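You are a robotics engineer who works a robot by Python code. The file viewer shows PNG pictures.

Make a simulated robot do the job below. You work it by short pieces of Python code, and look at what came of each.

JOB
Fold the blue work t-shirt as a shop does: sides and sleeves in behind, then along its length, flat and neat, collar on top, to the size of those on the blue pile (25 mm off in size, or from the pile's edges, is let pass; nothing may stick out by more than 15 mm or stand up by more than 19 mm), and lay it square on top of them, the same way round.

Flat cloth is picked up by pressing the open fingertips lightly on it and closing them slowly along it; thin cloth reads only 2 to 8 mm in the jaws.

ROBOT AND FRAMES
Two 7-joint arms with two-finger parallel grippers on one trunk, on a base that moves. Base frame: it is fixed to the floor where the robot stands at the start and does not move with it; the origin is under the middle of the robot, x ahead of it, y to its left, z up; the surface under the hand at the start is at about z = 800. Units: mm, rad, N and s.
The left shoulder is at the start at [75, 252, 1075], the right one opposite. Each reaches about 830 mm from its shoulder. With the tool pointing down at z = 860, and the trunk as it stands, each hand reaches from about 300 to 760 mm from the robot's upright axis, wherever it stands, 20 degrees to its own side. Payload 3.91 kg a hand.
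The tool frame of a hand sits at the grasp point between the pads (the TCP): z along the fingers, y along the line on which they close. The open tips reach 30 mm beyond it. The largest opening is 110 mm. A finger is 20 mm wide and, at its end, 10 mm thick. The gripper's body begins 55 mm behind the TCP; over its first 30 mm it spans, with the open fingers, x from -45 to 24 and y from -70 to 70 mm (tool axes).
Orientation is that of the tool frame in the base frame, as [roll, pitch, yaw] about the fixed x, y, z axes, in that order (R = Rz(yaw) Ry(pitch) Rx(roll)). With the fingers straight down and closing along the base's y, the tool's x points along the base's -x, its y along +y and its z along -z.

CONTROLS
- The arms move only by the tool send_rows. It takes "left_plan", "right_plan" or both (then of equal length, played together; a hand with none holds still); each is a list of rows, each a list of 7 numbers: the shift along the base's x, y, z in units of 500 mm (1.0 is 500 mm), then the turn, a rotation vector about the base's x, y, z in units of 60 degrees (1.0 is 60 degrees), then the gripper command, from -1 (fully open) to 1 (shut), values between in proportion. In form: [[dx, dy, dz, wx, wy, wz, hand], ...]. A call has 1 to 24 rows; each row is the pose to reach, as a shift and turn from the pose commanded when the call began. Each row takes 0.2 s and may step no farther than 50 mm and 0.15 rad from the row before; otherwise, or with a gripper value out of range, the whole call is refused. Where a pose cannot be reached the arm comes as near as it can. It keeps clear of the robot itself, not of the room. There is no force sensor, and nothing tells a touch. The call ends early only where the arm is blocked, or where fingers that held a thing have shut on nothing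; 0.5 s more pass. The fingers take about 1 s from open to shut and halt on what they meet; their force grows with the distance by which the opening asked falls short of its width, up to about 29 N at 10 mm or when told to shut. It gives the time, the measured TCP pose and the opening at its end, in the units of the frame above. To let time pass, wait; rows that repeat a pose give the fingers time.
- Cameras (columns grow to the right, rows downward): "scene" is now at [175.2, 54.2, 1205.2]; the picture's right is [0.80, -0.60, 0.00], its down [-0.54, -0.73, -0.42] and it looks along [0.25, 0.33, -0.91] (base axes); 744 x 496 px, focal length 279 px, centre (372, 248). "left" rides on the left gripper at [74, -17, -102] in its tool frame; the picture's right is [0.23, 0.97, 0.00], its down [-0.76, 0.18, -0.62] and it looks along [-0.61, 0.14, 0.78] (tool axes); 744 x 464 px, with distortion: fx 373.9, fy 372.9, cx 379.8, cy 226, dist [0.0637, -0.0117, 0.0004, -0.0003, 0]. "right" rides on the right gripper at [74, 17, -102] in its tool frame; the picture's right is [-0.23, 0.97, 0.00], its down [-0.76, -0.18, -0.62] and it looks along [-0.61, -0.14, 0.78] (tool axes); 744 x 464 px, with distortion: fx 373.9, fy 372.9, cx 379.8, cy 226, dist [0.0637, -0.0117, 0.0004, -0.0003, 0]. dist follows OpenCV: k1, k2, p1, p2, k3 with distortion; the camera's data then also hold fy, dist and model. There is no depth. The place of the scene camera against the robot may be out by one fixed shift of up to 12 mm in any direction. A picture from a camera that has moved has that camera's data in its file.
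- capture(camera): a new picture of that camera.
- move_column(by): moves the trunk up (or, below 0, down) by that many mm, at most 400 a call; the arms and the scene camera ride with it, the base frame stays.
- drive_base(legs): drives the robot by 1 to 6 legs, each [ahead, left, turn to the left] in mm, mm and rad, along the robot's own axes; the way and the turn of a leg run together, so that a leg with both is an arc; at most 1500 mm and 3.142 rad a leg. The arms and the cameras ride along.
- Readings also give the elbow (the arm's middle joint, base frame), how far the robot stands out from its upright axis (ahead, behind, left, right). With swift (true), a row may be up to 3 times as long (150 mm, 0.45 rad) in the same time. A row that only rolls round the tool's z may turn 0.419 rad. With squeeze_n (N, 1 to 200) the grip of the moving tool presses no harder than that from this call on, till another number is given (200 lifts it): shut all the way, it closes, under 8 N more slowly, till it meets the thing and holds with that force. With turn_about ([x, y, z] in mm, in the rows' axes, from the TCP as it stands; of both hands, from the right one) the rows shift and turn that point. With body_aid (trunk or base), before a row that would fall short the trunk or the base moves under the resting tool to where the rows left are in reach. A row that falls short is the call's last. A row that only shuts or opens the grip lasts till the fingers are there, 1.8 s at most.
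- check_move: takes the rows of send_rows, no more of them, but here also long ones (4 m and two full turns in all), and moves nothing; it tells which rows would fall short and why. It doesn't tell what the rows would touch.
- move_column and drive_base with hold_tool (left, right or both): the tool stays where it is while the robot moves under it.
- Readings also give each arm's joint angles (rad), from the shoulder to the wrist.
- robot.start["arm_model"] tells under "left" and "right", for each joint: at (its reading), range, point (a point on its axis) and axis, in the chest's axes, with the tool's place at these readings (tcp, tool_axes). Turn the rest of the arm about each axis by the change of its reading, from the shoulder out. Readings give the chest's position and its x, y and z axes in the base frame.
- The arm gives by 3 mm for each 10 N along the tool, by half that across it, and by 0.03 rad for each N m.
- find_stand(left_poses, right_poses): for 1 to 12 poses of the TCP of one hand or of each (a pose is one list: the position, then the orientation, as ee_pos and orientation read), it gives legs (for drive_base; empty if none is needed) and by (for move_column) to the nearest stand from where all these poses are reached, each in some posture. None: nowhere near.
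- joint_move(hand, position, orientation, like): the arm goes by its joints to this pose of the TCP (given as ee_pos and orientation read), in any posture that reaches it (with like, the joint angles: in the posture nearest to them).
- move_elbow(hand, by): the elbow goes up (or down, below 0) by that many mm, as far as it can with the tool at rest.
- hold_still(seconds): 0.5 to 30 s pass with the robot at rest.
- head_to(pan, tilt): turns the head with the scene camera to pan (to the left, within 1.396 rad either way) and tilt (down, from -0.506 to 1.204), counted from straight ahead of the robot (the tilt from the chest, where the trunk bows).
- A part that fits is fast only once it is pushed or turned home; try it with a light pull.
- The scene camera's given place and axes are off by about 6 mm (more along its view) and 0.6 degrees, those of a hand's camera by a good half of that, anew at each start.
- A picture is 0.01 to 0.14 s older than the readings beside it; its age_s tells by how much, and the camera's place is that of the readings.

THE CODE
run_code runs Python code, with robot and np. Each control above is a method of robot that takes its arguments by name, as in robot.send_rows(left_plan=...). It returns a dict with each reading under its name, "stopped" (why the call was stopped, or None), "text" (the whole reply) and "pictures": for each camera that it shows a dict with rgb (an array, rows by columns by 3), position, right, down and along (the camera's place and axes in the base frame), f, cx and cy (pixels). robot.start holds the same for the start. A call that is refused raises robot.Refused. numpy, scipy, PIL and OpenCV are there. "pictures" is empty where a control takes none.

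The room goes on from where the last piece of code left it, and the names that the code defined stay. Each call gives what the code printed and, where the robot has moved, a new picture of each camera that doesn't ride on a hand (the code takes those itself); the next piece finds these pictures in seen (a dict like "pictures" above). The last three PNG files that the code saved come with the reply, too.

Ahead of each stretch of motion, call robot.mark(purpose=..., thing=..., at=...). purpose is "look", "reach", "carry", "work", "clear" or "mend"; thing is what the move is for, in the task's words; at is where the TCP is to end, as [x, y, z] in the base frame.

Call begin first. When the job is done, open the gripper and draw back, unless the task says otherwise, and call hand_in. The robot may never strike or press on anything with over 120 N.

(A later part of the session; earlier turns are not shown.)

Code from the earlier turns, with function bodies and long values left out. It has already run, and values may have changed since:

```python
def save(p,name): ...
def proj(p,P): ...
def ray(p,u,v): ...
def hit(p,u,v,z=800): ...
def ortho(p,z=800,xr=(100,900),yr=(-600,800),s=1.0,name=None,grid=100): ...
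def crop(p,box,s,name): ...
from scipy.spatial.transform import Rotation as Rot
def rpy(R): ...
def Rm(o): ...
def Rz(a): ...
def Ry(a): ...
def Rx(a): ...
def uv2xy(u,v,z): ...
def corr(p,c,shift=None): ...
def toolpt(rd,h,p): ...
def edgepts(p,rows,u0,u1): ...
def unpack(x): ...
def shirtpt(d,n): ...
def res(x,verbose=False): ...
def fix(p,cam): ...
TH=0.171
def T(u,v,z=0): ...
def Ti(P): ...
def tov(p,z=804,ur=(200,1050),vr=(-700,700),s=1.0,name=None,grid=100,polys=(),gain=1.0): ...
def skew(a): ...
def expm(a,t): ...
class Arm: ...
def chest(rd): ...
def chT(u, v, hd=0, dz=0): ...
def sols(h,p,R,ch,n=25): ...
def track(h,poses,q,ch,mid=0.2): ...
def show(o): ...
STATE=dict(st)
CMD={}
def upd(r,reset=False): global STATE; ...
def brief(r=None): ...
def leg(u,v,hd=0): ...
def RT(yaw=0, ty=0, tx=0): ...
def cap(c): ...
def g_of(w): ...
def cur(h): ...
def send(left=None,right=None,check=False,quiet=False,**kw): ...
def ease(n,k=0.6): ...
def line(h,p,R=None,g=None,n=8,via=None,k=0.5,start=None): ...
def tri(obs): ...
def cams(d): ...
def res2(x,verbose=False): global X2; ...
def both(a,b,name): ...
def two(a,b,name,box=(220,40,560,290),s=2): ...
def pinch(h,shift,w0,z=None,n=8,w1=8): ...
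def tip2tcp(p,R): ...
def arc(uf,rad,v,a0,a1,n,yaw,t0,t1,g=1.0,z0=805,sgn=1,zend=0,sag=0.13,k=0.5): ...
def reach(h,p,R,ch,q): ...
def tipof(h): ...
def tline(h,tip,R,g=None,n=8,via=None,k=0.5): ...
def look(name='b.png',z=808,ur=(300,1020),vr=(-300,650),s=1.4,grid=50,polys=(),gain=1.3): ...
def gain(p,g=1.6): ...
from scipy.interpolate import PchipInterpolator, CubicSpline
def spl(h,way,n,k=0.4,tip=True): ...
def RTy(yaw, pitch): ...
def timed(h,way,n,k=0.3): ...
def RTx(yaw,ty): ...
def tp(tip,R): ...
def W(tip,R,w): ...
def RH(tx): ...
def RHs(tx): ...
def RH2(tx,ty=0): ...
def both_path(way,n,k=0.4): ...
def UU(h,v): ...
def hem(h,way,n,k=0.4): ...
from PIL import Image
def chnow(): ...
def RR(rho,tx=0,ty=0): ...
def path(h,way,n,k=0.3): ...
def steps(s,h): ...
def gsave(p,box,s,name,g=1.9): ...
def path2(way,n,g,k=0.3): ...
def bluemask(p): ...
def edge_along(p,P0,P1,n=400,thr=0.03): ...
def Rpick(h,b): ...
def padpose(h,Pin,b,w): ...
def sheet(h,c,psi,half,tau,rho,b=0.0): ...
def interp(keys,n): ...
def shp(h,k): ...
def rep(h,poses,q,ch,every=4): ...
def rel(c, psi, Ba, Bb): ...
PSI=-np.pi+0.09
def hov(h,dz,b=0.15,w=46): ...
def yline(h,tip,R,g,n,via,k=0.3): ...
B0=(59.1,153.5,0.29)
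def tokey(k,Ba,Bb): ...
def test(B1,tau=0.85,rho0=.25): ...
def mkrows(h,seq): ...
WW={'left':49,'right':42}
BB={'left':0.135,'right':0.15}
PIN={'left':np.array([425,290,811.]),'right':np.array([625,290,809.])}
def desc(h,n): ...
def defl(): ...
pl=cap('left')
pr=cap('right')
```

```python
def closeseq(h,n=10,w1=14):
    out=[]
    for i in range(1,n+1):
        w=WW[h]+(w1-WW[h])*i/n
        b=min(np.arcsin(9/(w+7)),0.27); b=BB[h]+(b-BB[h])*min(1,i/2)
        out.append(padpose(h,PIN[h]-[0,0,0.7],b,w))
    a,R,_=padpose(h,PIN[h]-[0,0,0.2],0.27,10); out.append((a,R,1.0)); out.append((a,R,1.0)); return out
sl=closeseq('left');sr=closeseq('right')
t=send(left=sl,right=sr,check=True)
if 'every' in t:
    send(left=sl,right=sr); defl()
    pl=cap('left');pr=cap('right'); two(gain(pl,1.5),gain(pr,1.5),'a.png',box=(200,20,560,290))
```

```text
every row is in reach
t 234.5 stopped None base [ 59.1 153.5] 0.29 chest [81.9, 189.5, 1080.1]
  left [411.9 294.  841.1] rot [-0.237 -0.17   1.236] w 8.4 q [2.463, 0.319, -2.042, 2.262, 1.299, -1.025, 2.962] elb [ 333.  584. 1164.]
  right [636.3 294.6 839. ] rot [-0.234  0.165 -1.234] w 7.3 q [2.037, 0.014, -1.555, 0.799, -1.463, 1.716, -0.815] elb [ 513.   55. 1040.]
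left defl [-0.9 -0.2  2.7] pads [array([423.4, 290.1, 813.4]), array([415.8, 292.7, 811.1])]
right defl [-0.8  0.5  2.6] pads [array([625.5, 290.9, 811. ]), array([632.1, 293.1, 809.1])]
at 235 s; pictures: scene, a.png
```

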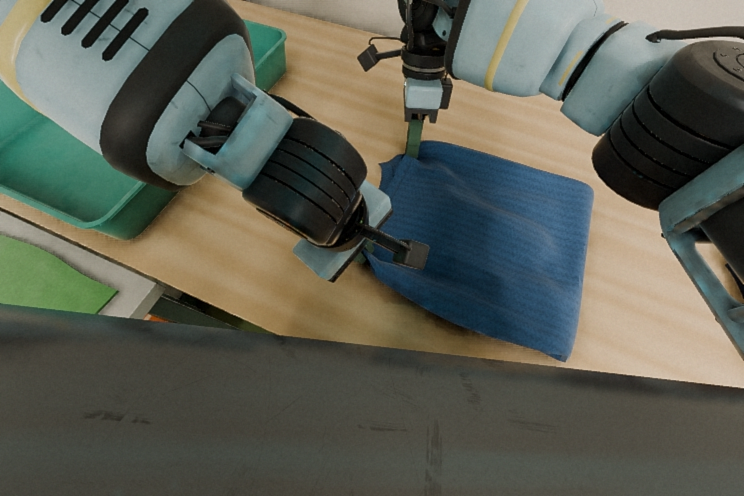

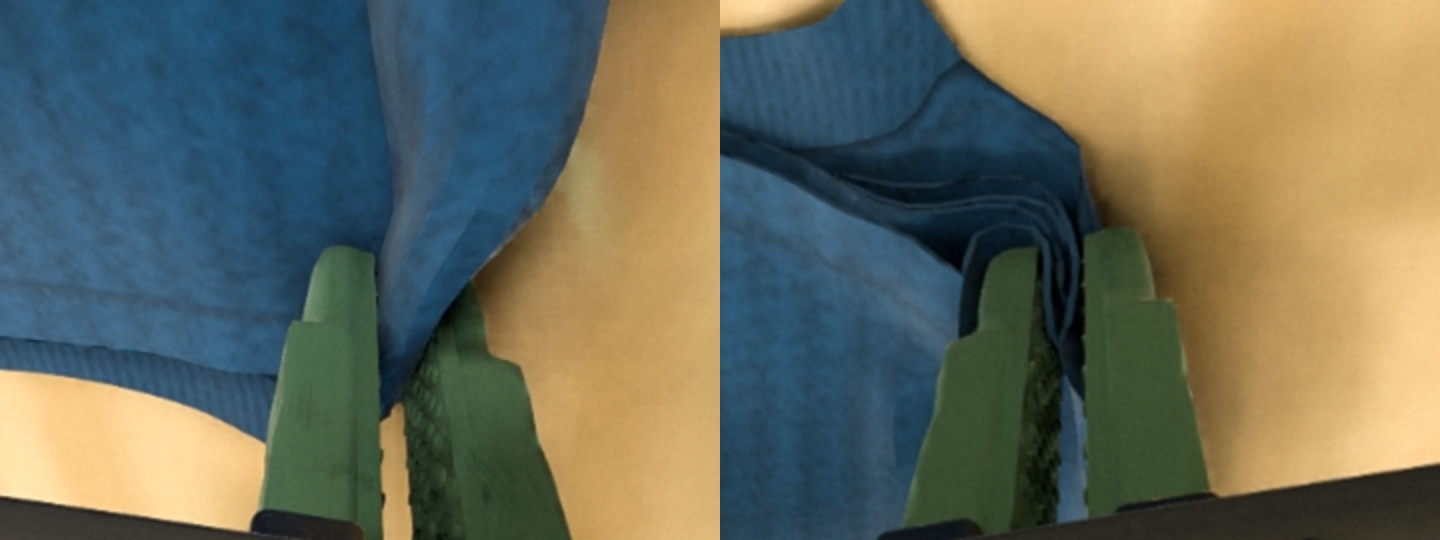

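```python
def kW(h,k):
    a,R=shp(h,k); return (a+30*R[:,2],R,1.0)
ka=(524,291,840,0,105,0.05,.06,.22); kb=(535,292,905,-0.05,107,.2,.15,.15)
sl=spl('left',[kW('left',ka),kW('left',kb)],9); sr=spl('right',[kW('right',ka),kW('right',kb)],9)
t=send(left=sl,right=sr,check=True)
if 'every' in t:
    robot.mark(purpose='carry',thing='folded blue t-shirt, turned over, to the blue pile',at=list(T(660,-275,905)))
    send(left=sl,right=sr)
    pl=cap('left');pr=cap('right'); both(gain(pl,1.5),gain(pr,1.5),'a.png')
    p=fix(cap('scene'),'scene'); crop(p,(280,60,640,380),3,'b.png')
```

```text
every row is in reach
t 236.8 stopped None base [ 59.1 153.6] 0.29 chest [82.7, 189.8, 1080.1]
  left [422.8 292.  934. ] rot [ 0.091 -0.244  1.017] w 7.0 q [2.658, 0.192, -1.888, 2.084, 1.77, -1.333, 2.52] elb [ 327.  536. 1230.]
  right [645.5 281.  934.1] rot [ 0.102  0.245 -1.121] w 6.6 q [2.135, 0.278, -1.424, 1.19, -1.41, 1.571, -0.801] elb [ 535.  -31. 1077.]
at 237 s; pictures: scene, a.png, b.png
```

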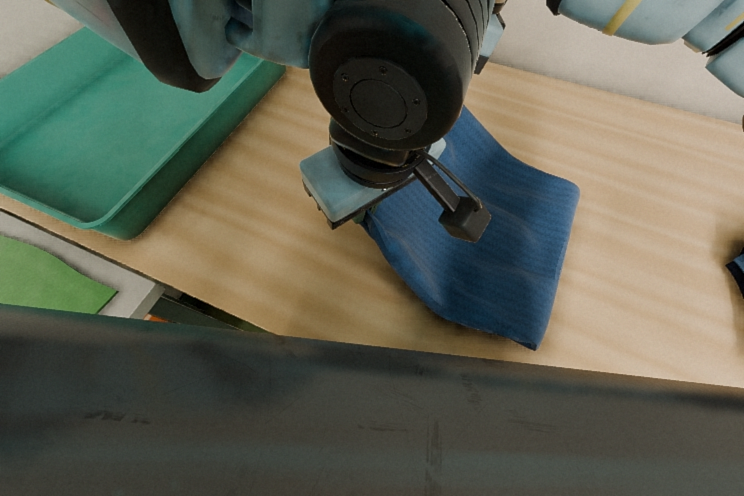

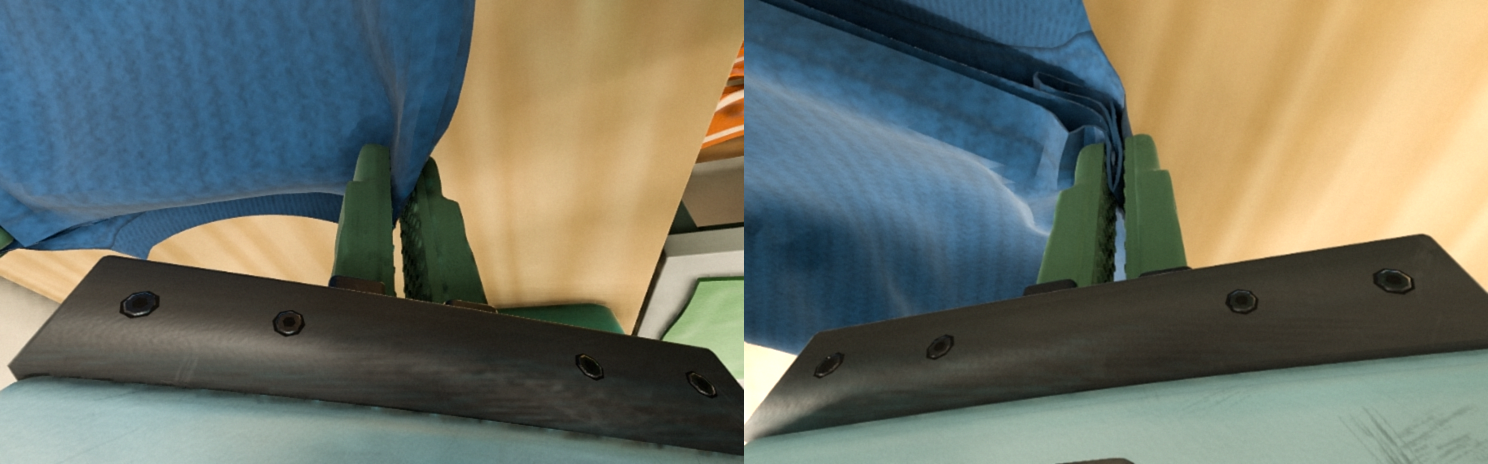

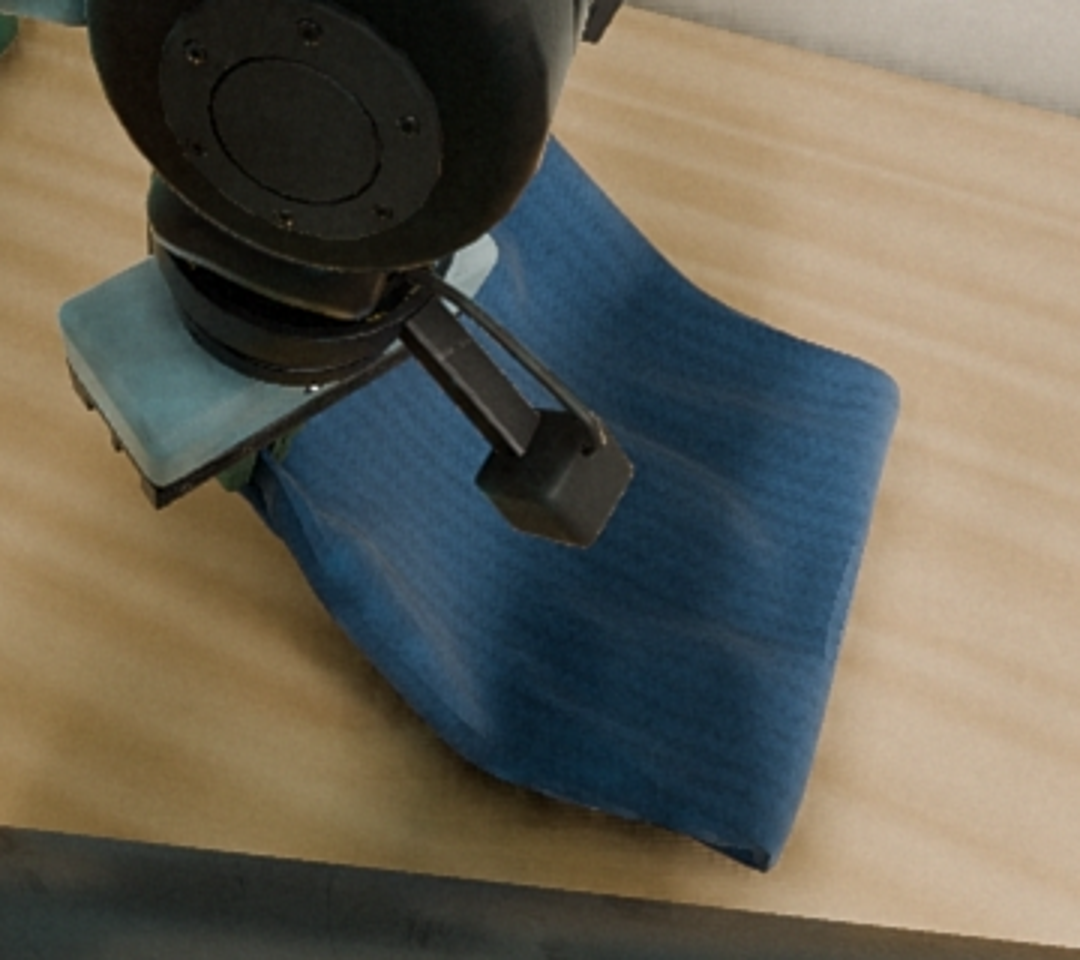

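```python
B1=(80,-115,-0.78)
k3=tokey((583,-580,1195,PSI,107,.85,.25,0),B0,B1); print(np.round(k3,2))
keys=[kb,(600,315,1035,-0.38,107,.45,.25,.03),(660,345,1155,-1.1,107,.75,.25,0),k3]
f=PchipInterpolator([0,.33,.66,1],np.array(keys,float)); ks=f(ease(24,0.45))
sl=[(*shp('left',k),1.0) for k in ks]; sr=[(*shp('right',k),1.0) for k in ks]
print(steps(sl,'left'),steps(sr,'right'))
t=send(left=sl,right=sr,check=True)
if 'every' in t:
    send(left=sl,right=sr)
    pl=cap('left');pr=cap('right'); both(gain(pl,1.5),gain(pr,1.5),'a.png')
    p=fix(cap('scene'),'scene'); gsave(p,(150,0,600,300),3,'b.png')
```

```text
[ 708.5   371.47 1195.     -1.98  107.      0.85    0.25    0.  ]
[29.856  0.134] [21.843  0.139]
every row is in reach
t 242.7 stopped None base [ 59.1 153.6] 0.29 chest [83.0, 189.8, 1080.1]
  left [ 731.3  478.8 1214.4] rot [ 0.077 -0.884 -0.923] w 4.2 q [2.473, 0.284, -1.272, 0.771, 1.663, -1.241, -0.735] elb [ 332.  570. 1189.]
  right [ 644.9  282.8 1214.6] rot [ 1.083 -0.583 -2.72 ] w 6.6 q [2.693, -0.016, -1.552, 1.098, -1.943, 1.972, 1.0] elb [ 460.   49. 1249.]
at 244 s; pictures: scene, a.png, b.png
```

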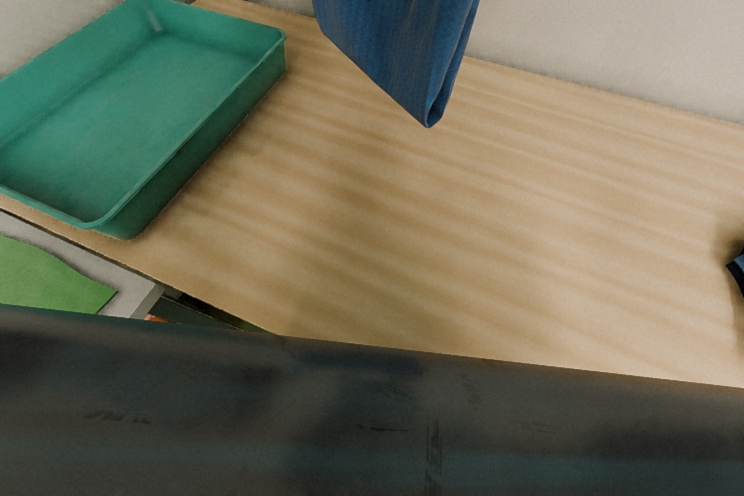

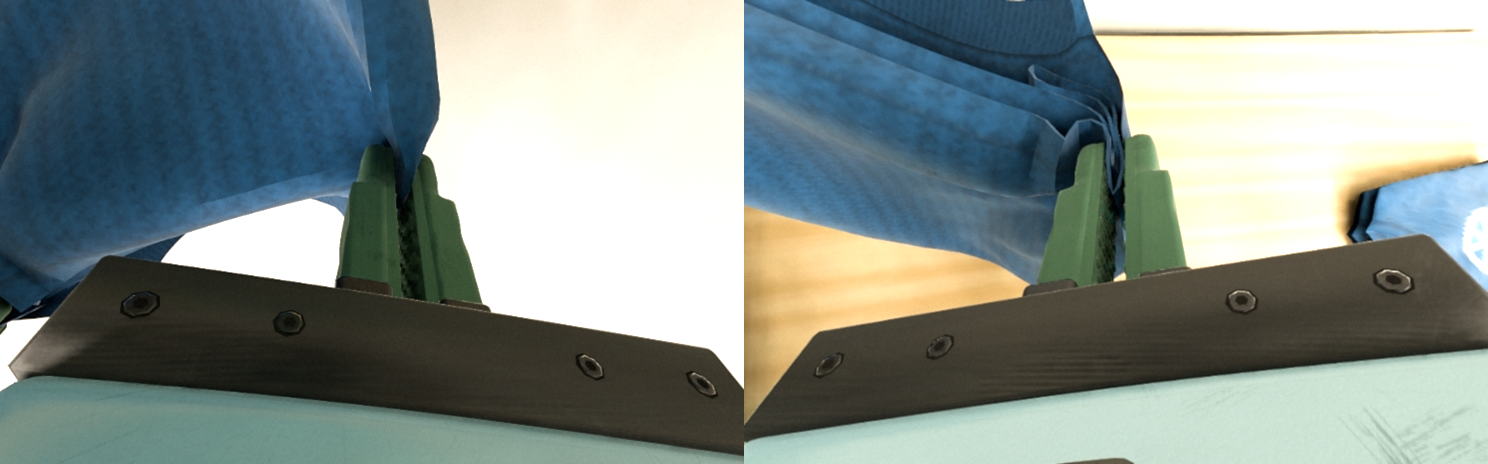

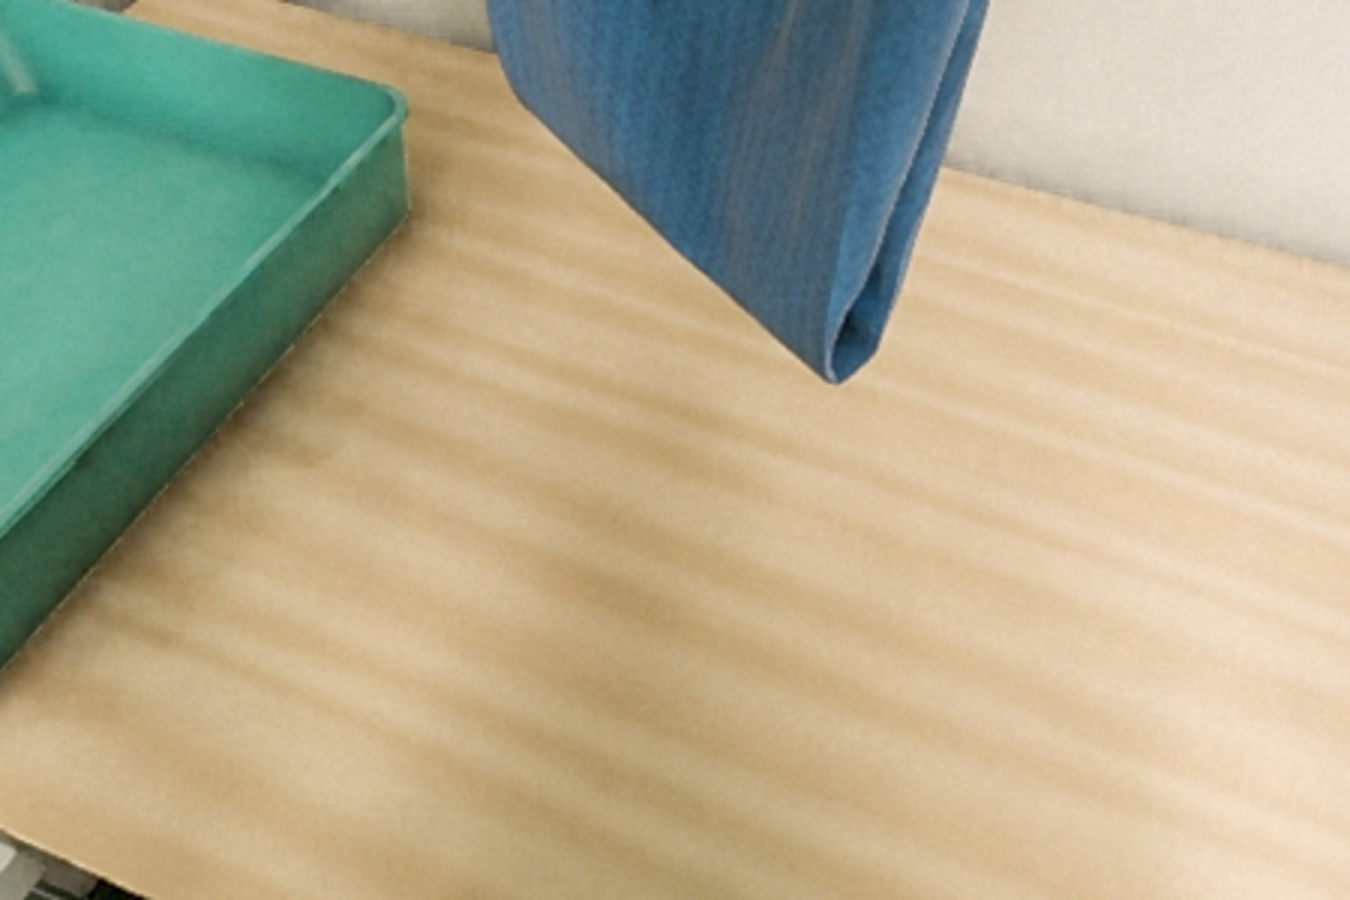

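```python
robot.mark(purpose='look',thing='hanging blue t-shirt',at=list(T(*cur('left')[0])))
r=robot.head_to(pan=0.1,tilt=0.5); upd(r); print(r['stopped'],r['head pan, tilt'])
p=fix(cap('scene'),'scene'); gsave(p,(170,40,570,400),3,'b.png')
pl=cap('left');pr=cap('right'); gsave(pl,(0,0,560,350),2.4,'a.png'); gsave(pr,(0,0,560,350),2.4,'c.png')
```

```text
None [0.101, 0.501]
at 245 s; pictures: scene, b.png, a.png, c.png
```

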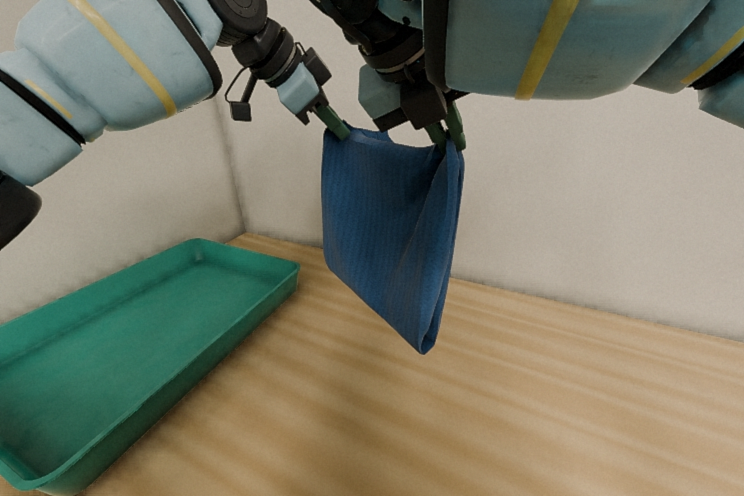

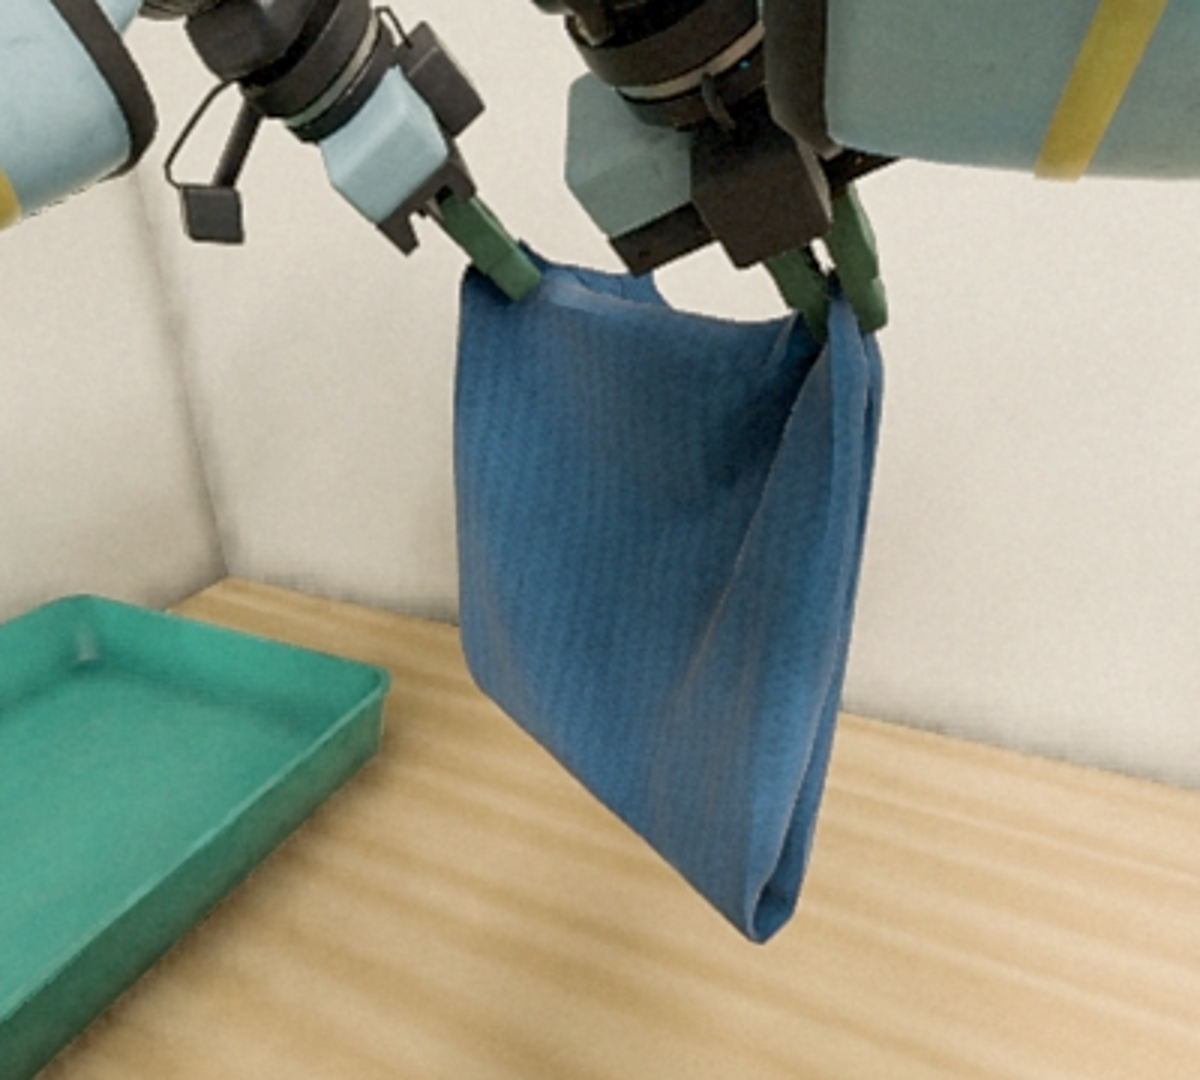

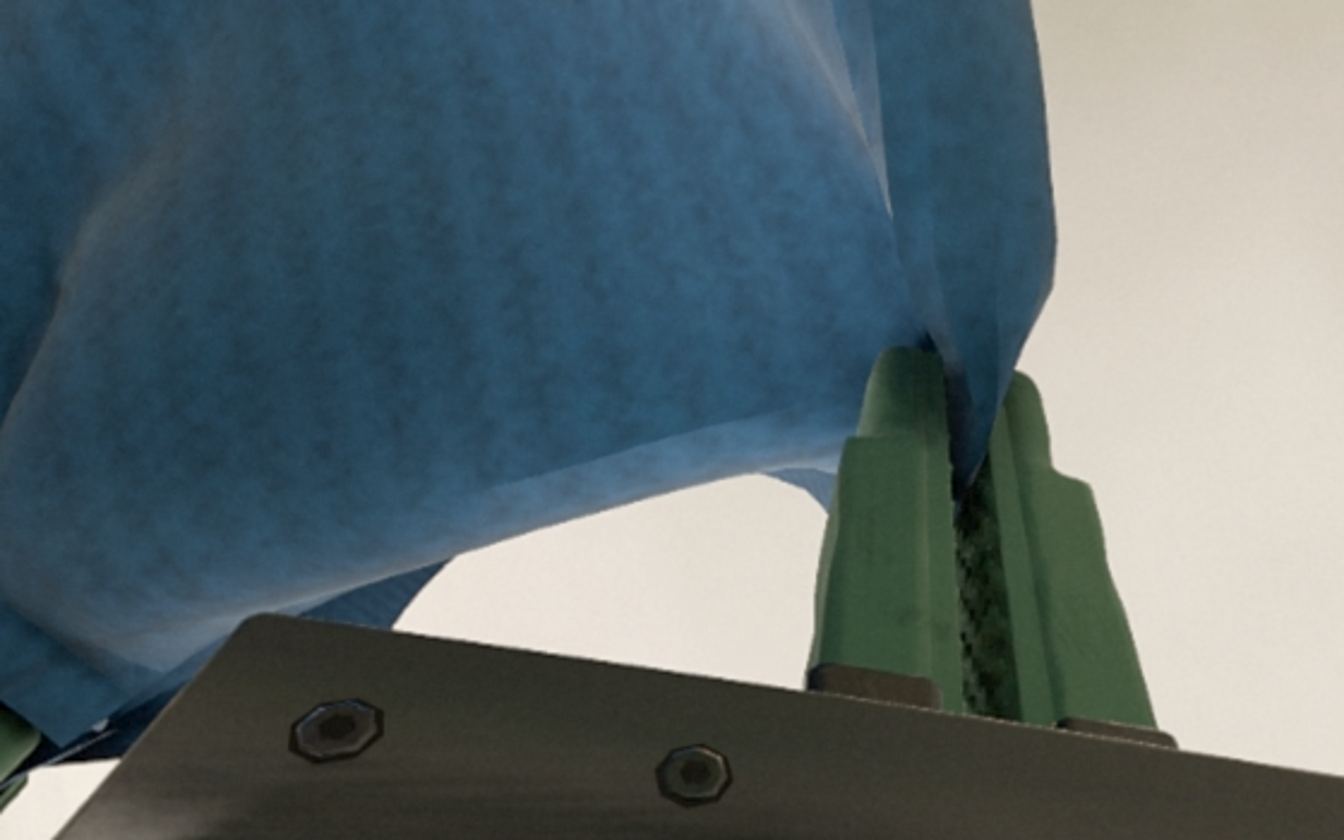

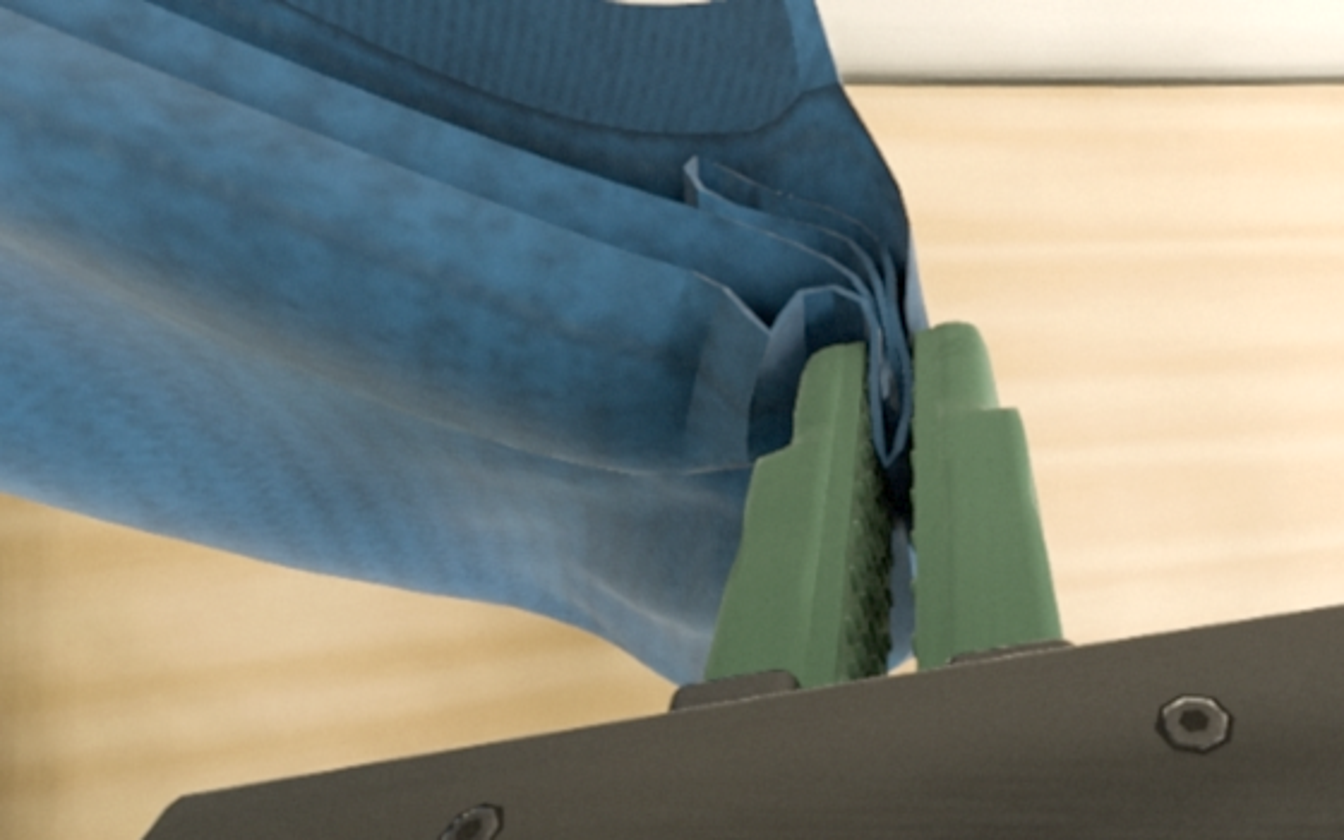

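```python
gsave(p,(305,95,405,170),12,'b.png'); print(STATE['left_grip_width'],STATE['right_grip_width'])
S1=p
# where the bottom corners hang: cut the rays with the sheet's plane
tl=tipof('left');tr=tipof('right'); a=(tr-tl)/np.linalg.norm(tr-tl); n=np.cross([0,0,1],a); c0=(tl+tr)/2
def onplane(p,px,py,off=0):
    o=Ti(p['position']); d=Ti(ray(p,px,py)); s=((c0+n*off-o)@n)/(d@n); P=o+s*d; return np.round([(P-c0)@a,P[2]])
for off in(-10,0,10): print(off,[onplane(p,*q,off) for q in[(424,353),(327,266),(370,308),(323,200),(464,170),(456,230),(323,132)]])
```

```text
4.2 6.6
-10 [array([110., 844.]), array([-175.,  895.]), array([-30., 860.]), array([-172., 1058.]), array([ 127., 1171.]), array([ 130., 1094.]), array([-156., 1189.])]
0 [array([104., 831.]), array([-190.,  884.]), array([-40., 848.]), array([-186., 1051.]), array([ 122., 1169.]), array([ 125., 1089.]), array([-170., 1187.])]
10 [array([ 99., 818.]), array([-205.,  873.]), array([-50., 835.]), array([-201., 1045.]), array([ 117., 1166.]), array([ 120., 1084.]), array([-184., 1185.])]
at 245 s; pictures: b.png
```

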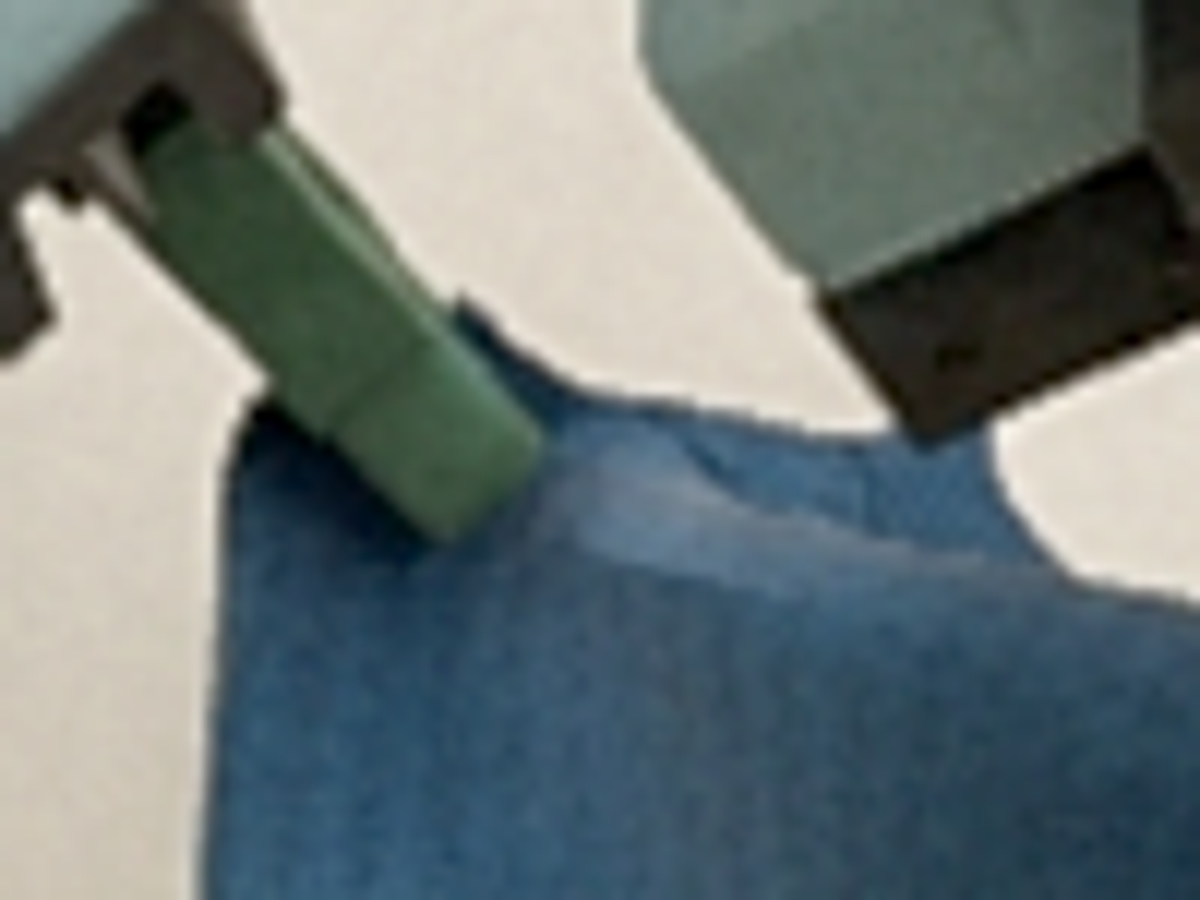

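```python
k3b=list(k3); k3b[4]=104
sl=tline('left',*kW('left',k3b),n=2); sr=tline('right',*kW('right',k3b),n=2)
send(left=sl,right=sr,quiet=True)
r=robot.drive_base(legs=[leg(*B1)]); upd(r,True); brief(); print(r['stopped'])
print(tipof('left'),tipof('right'))
p=fix(cap('scene'),'scene'); gsave(p,(100,60,560,496),2.6,'b.png')
pl=cap('left');pr=cap('right'); both(gain(pl,1.3),gain(pr,1.3),'a.png')
tov(p,z=848,ur=(350,800),vr=(-680,-150),s=2.2,grid=50,name='c.png',gain=1.3,polys=[[(415,-287),(448,-593),(720,-560),(697,-280),(609,-213),(469,-231),(415,-287)]])
```

```text
t 249.8 stopped None base [  72.5 -117.4] -0.82 chest [135.7, -140.5, 1079.9]
  left [ 654.9 -578.3 1214.4] rot [-0.463 -0.91  -1.951] w 4.2 q [2.473, 0.286, -1.269, 0.782, 1.662, -1.244, -0.73] elb [ 562. -179. 1189.]
  right [ 447.  -588.5 1214.7] rot [-0.515  0.897  2.046] w 6.6 q [2.693, -0.024, -1.553, 1.079, -1.946, 1.965, 0.991] elb [ 155. -524. 1248.]
None
[ 656.077 -600.836 1194.647] [ 448.134 -610.993 1194.834]
at 251 s; pictures: scene, b.png, a.png, c.png
```

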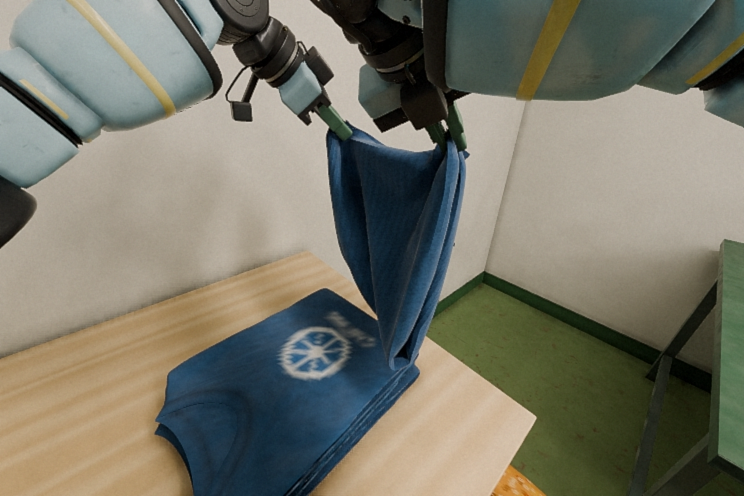

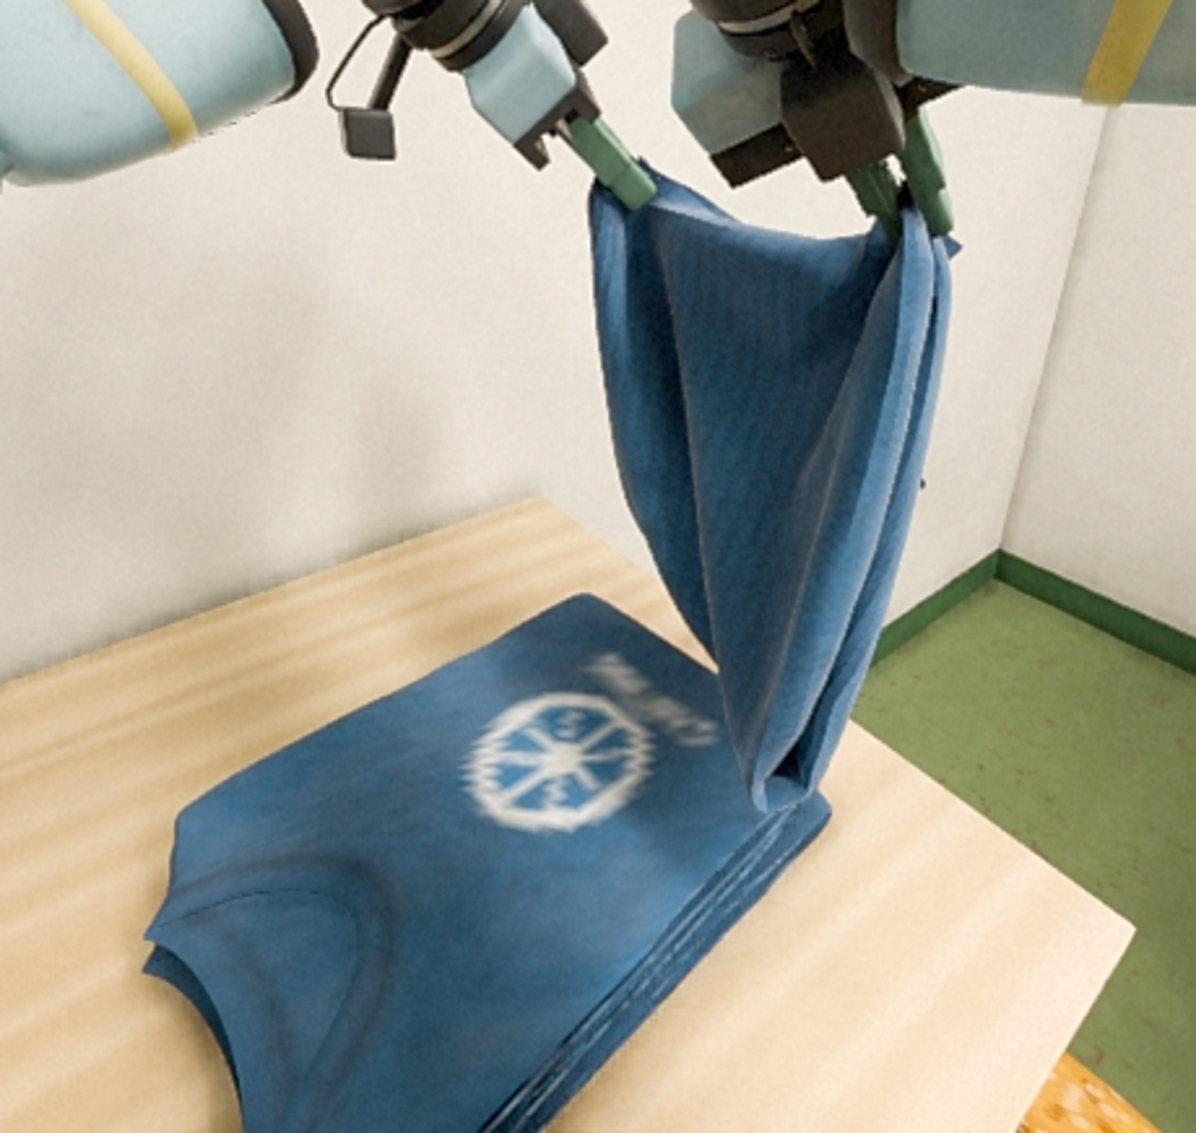

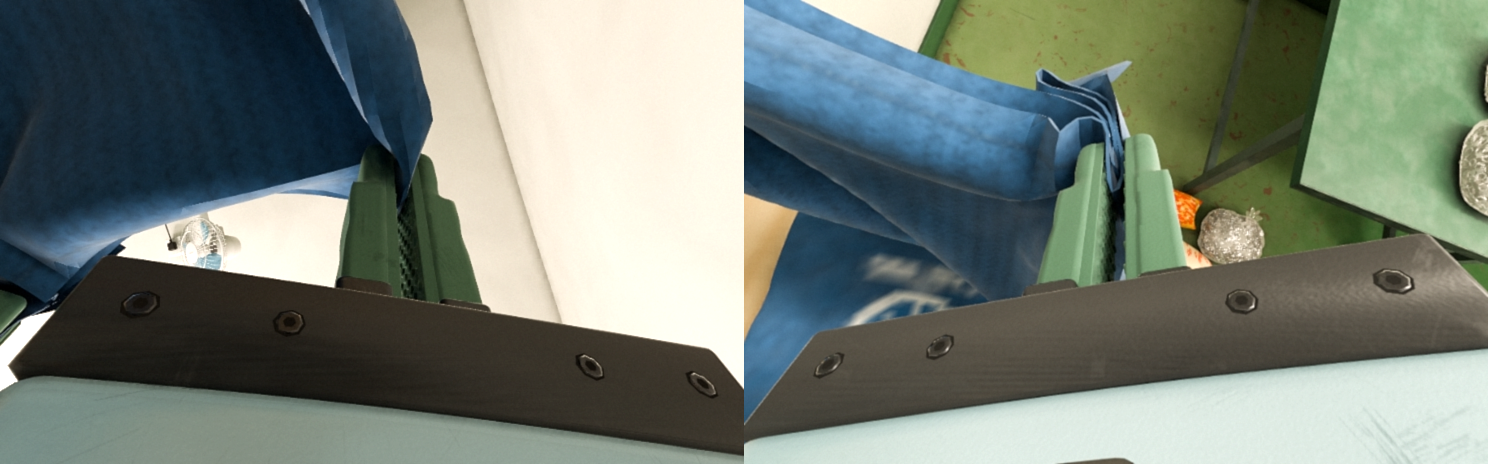

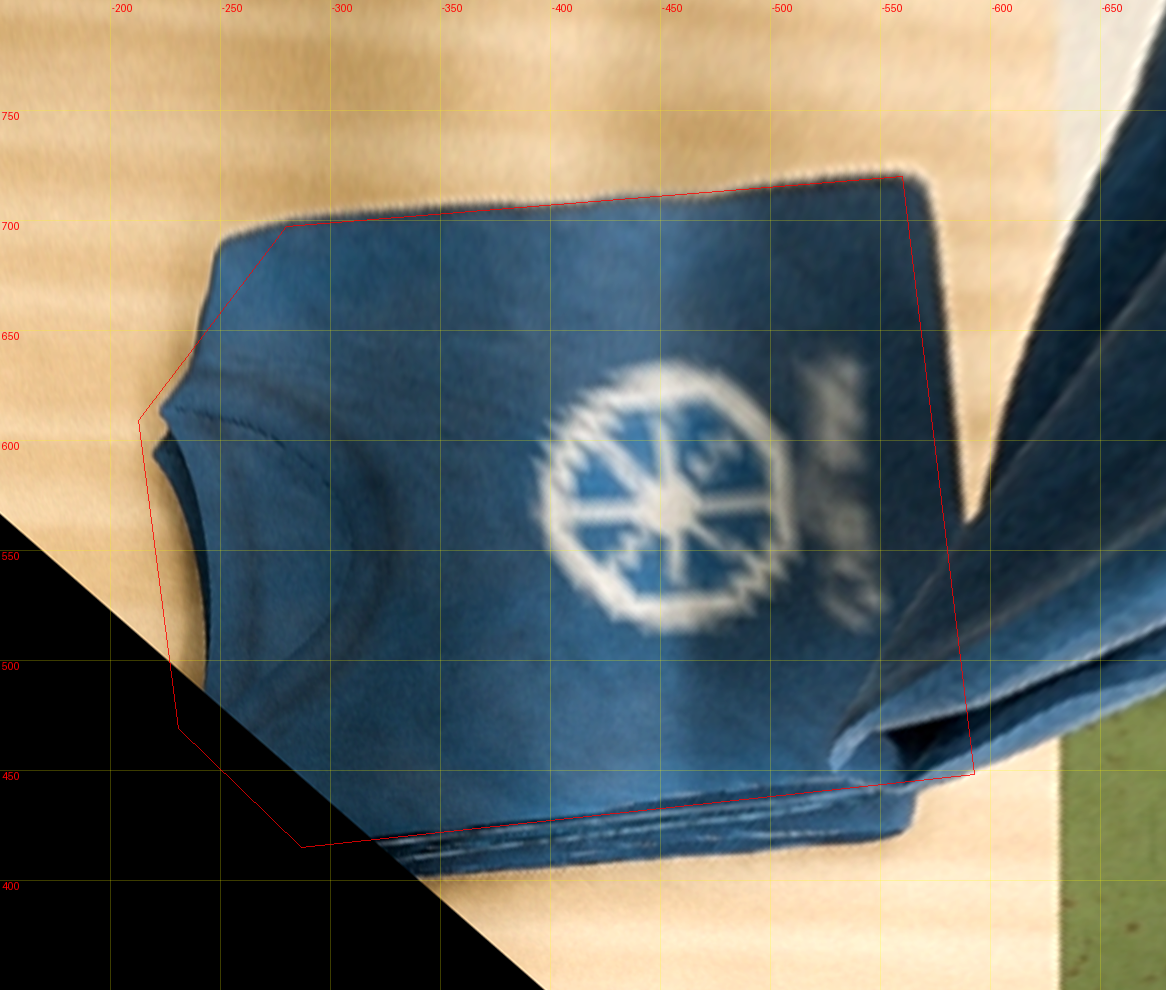

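```python
import time
ims=[]
for i in range(3):
    q=fix(cap('scene'),'scene'); ims.append(np.clip(255*(q['rgb'][90:420,280:500]/255.)**0.7*1.15,0,255).astype(np.uint8)); time.sleep(0.3)
I=Image.fromarray(np.hstack(ims)); I.resize((int(I.width*2.3),int(I.height*2.3)),Image.BICUBIC).save('b.png'); p=q
pl=cap('left');pr=cap('right'); gsave(pl,(0,0,560,350),2.4,'a.png'); gsave(pr,(0,0,560,350),2.4,'c.png')
```

```text
at 252 s; pictures: b.png, a.png, c.png
```

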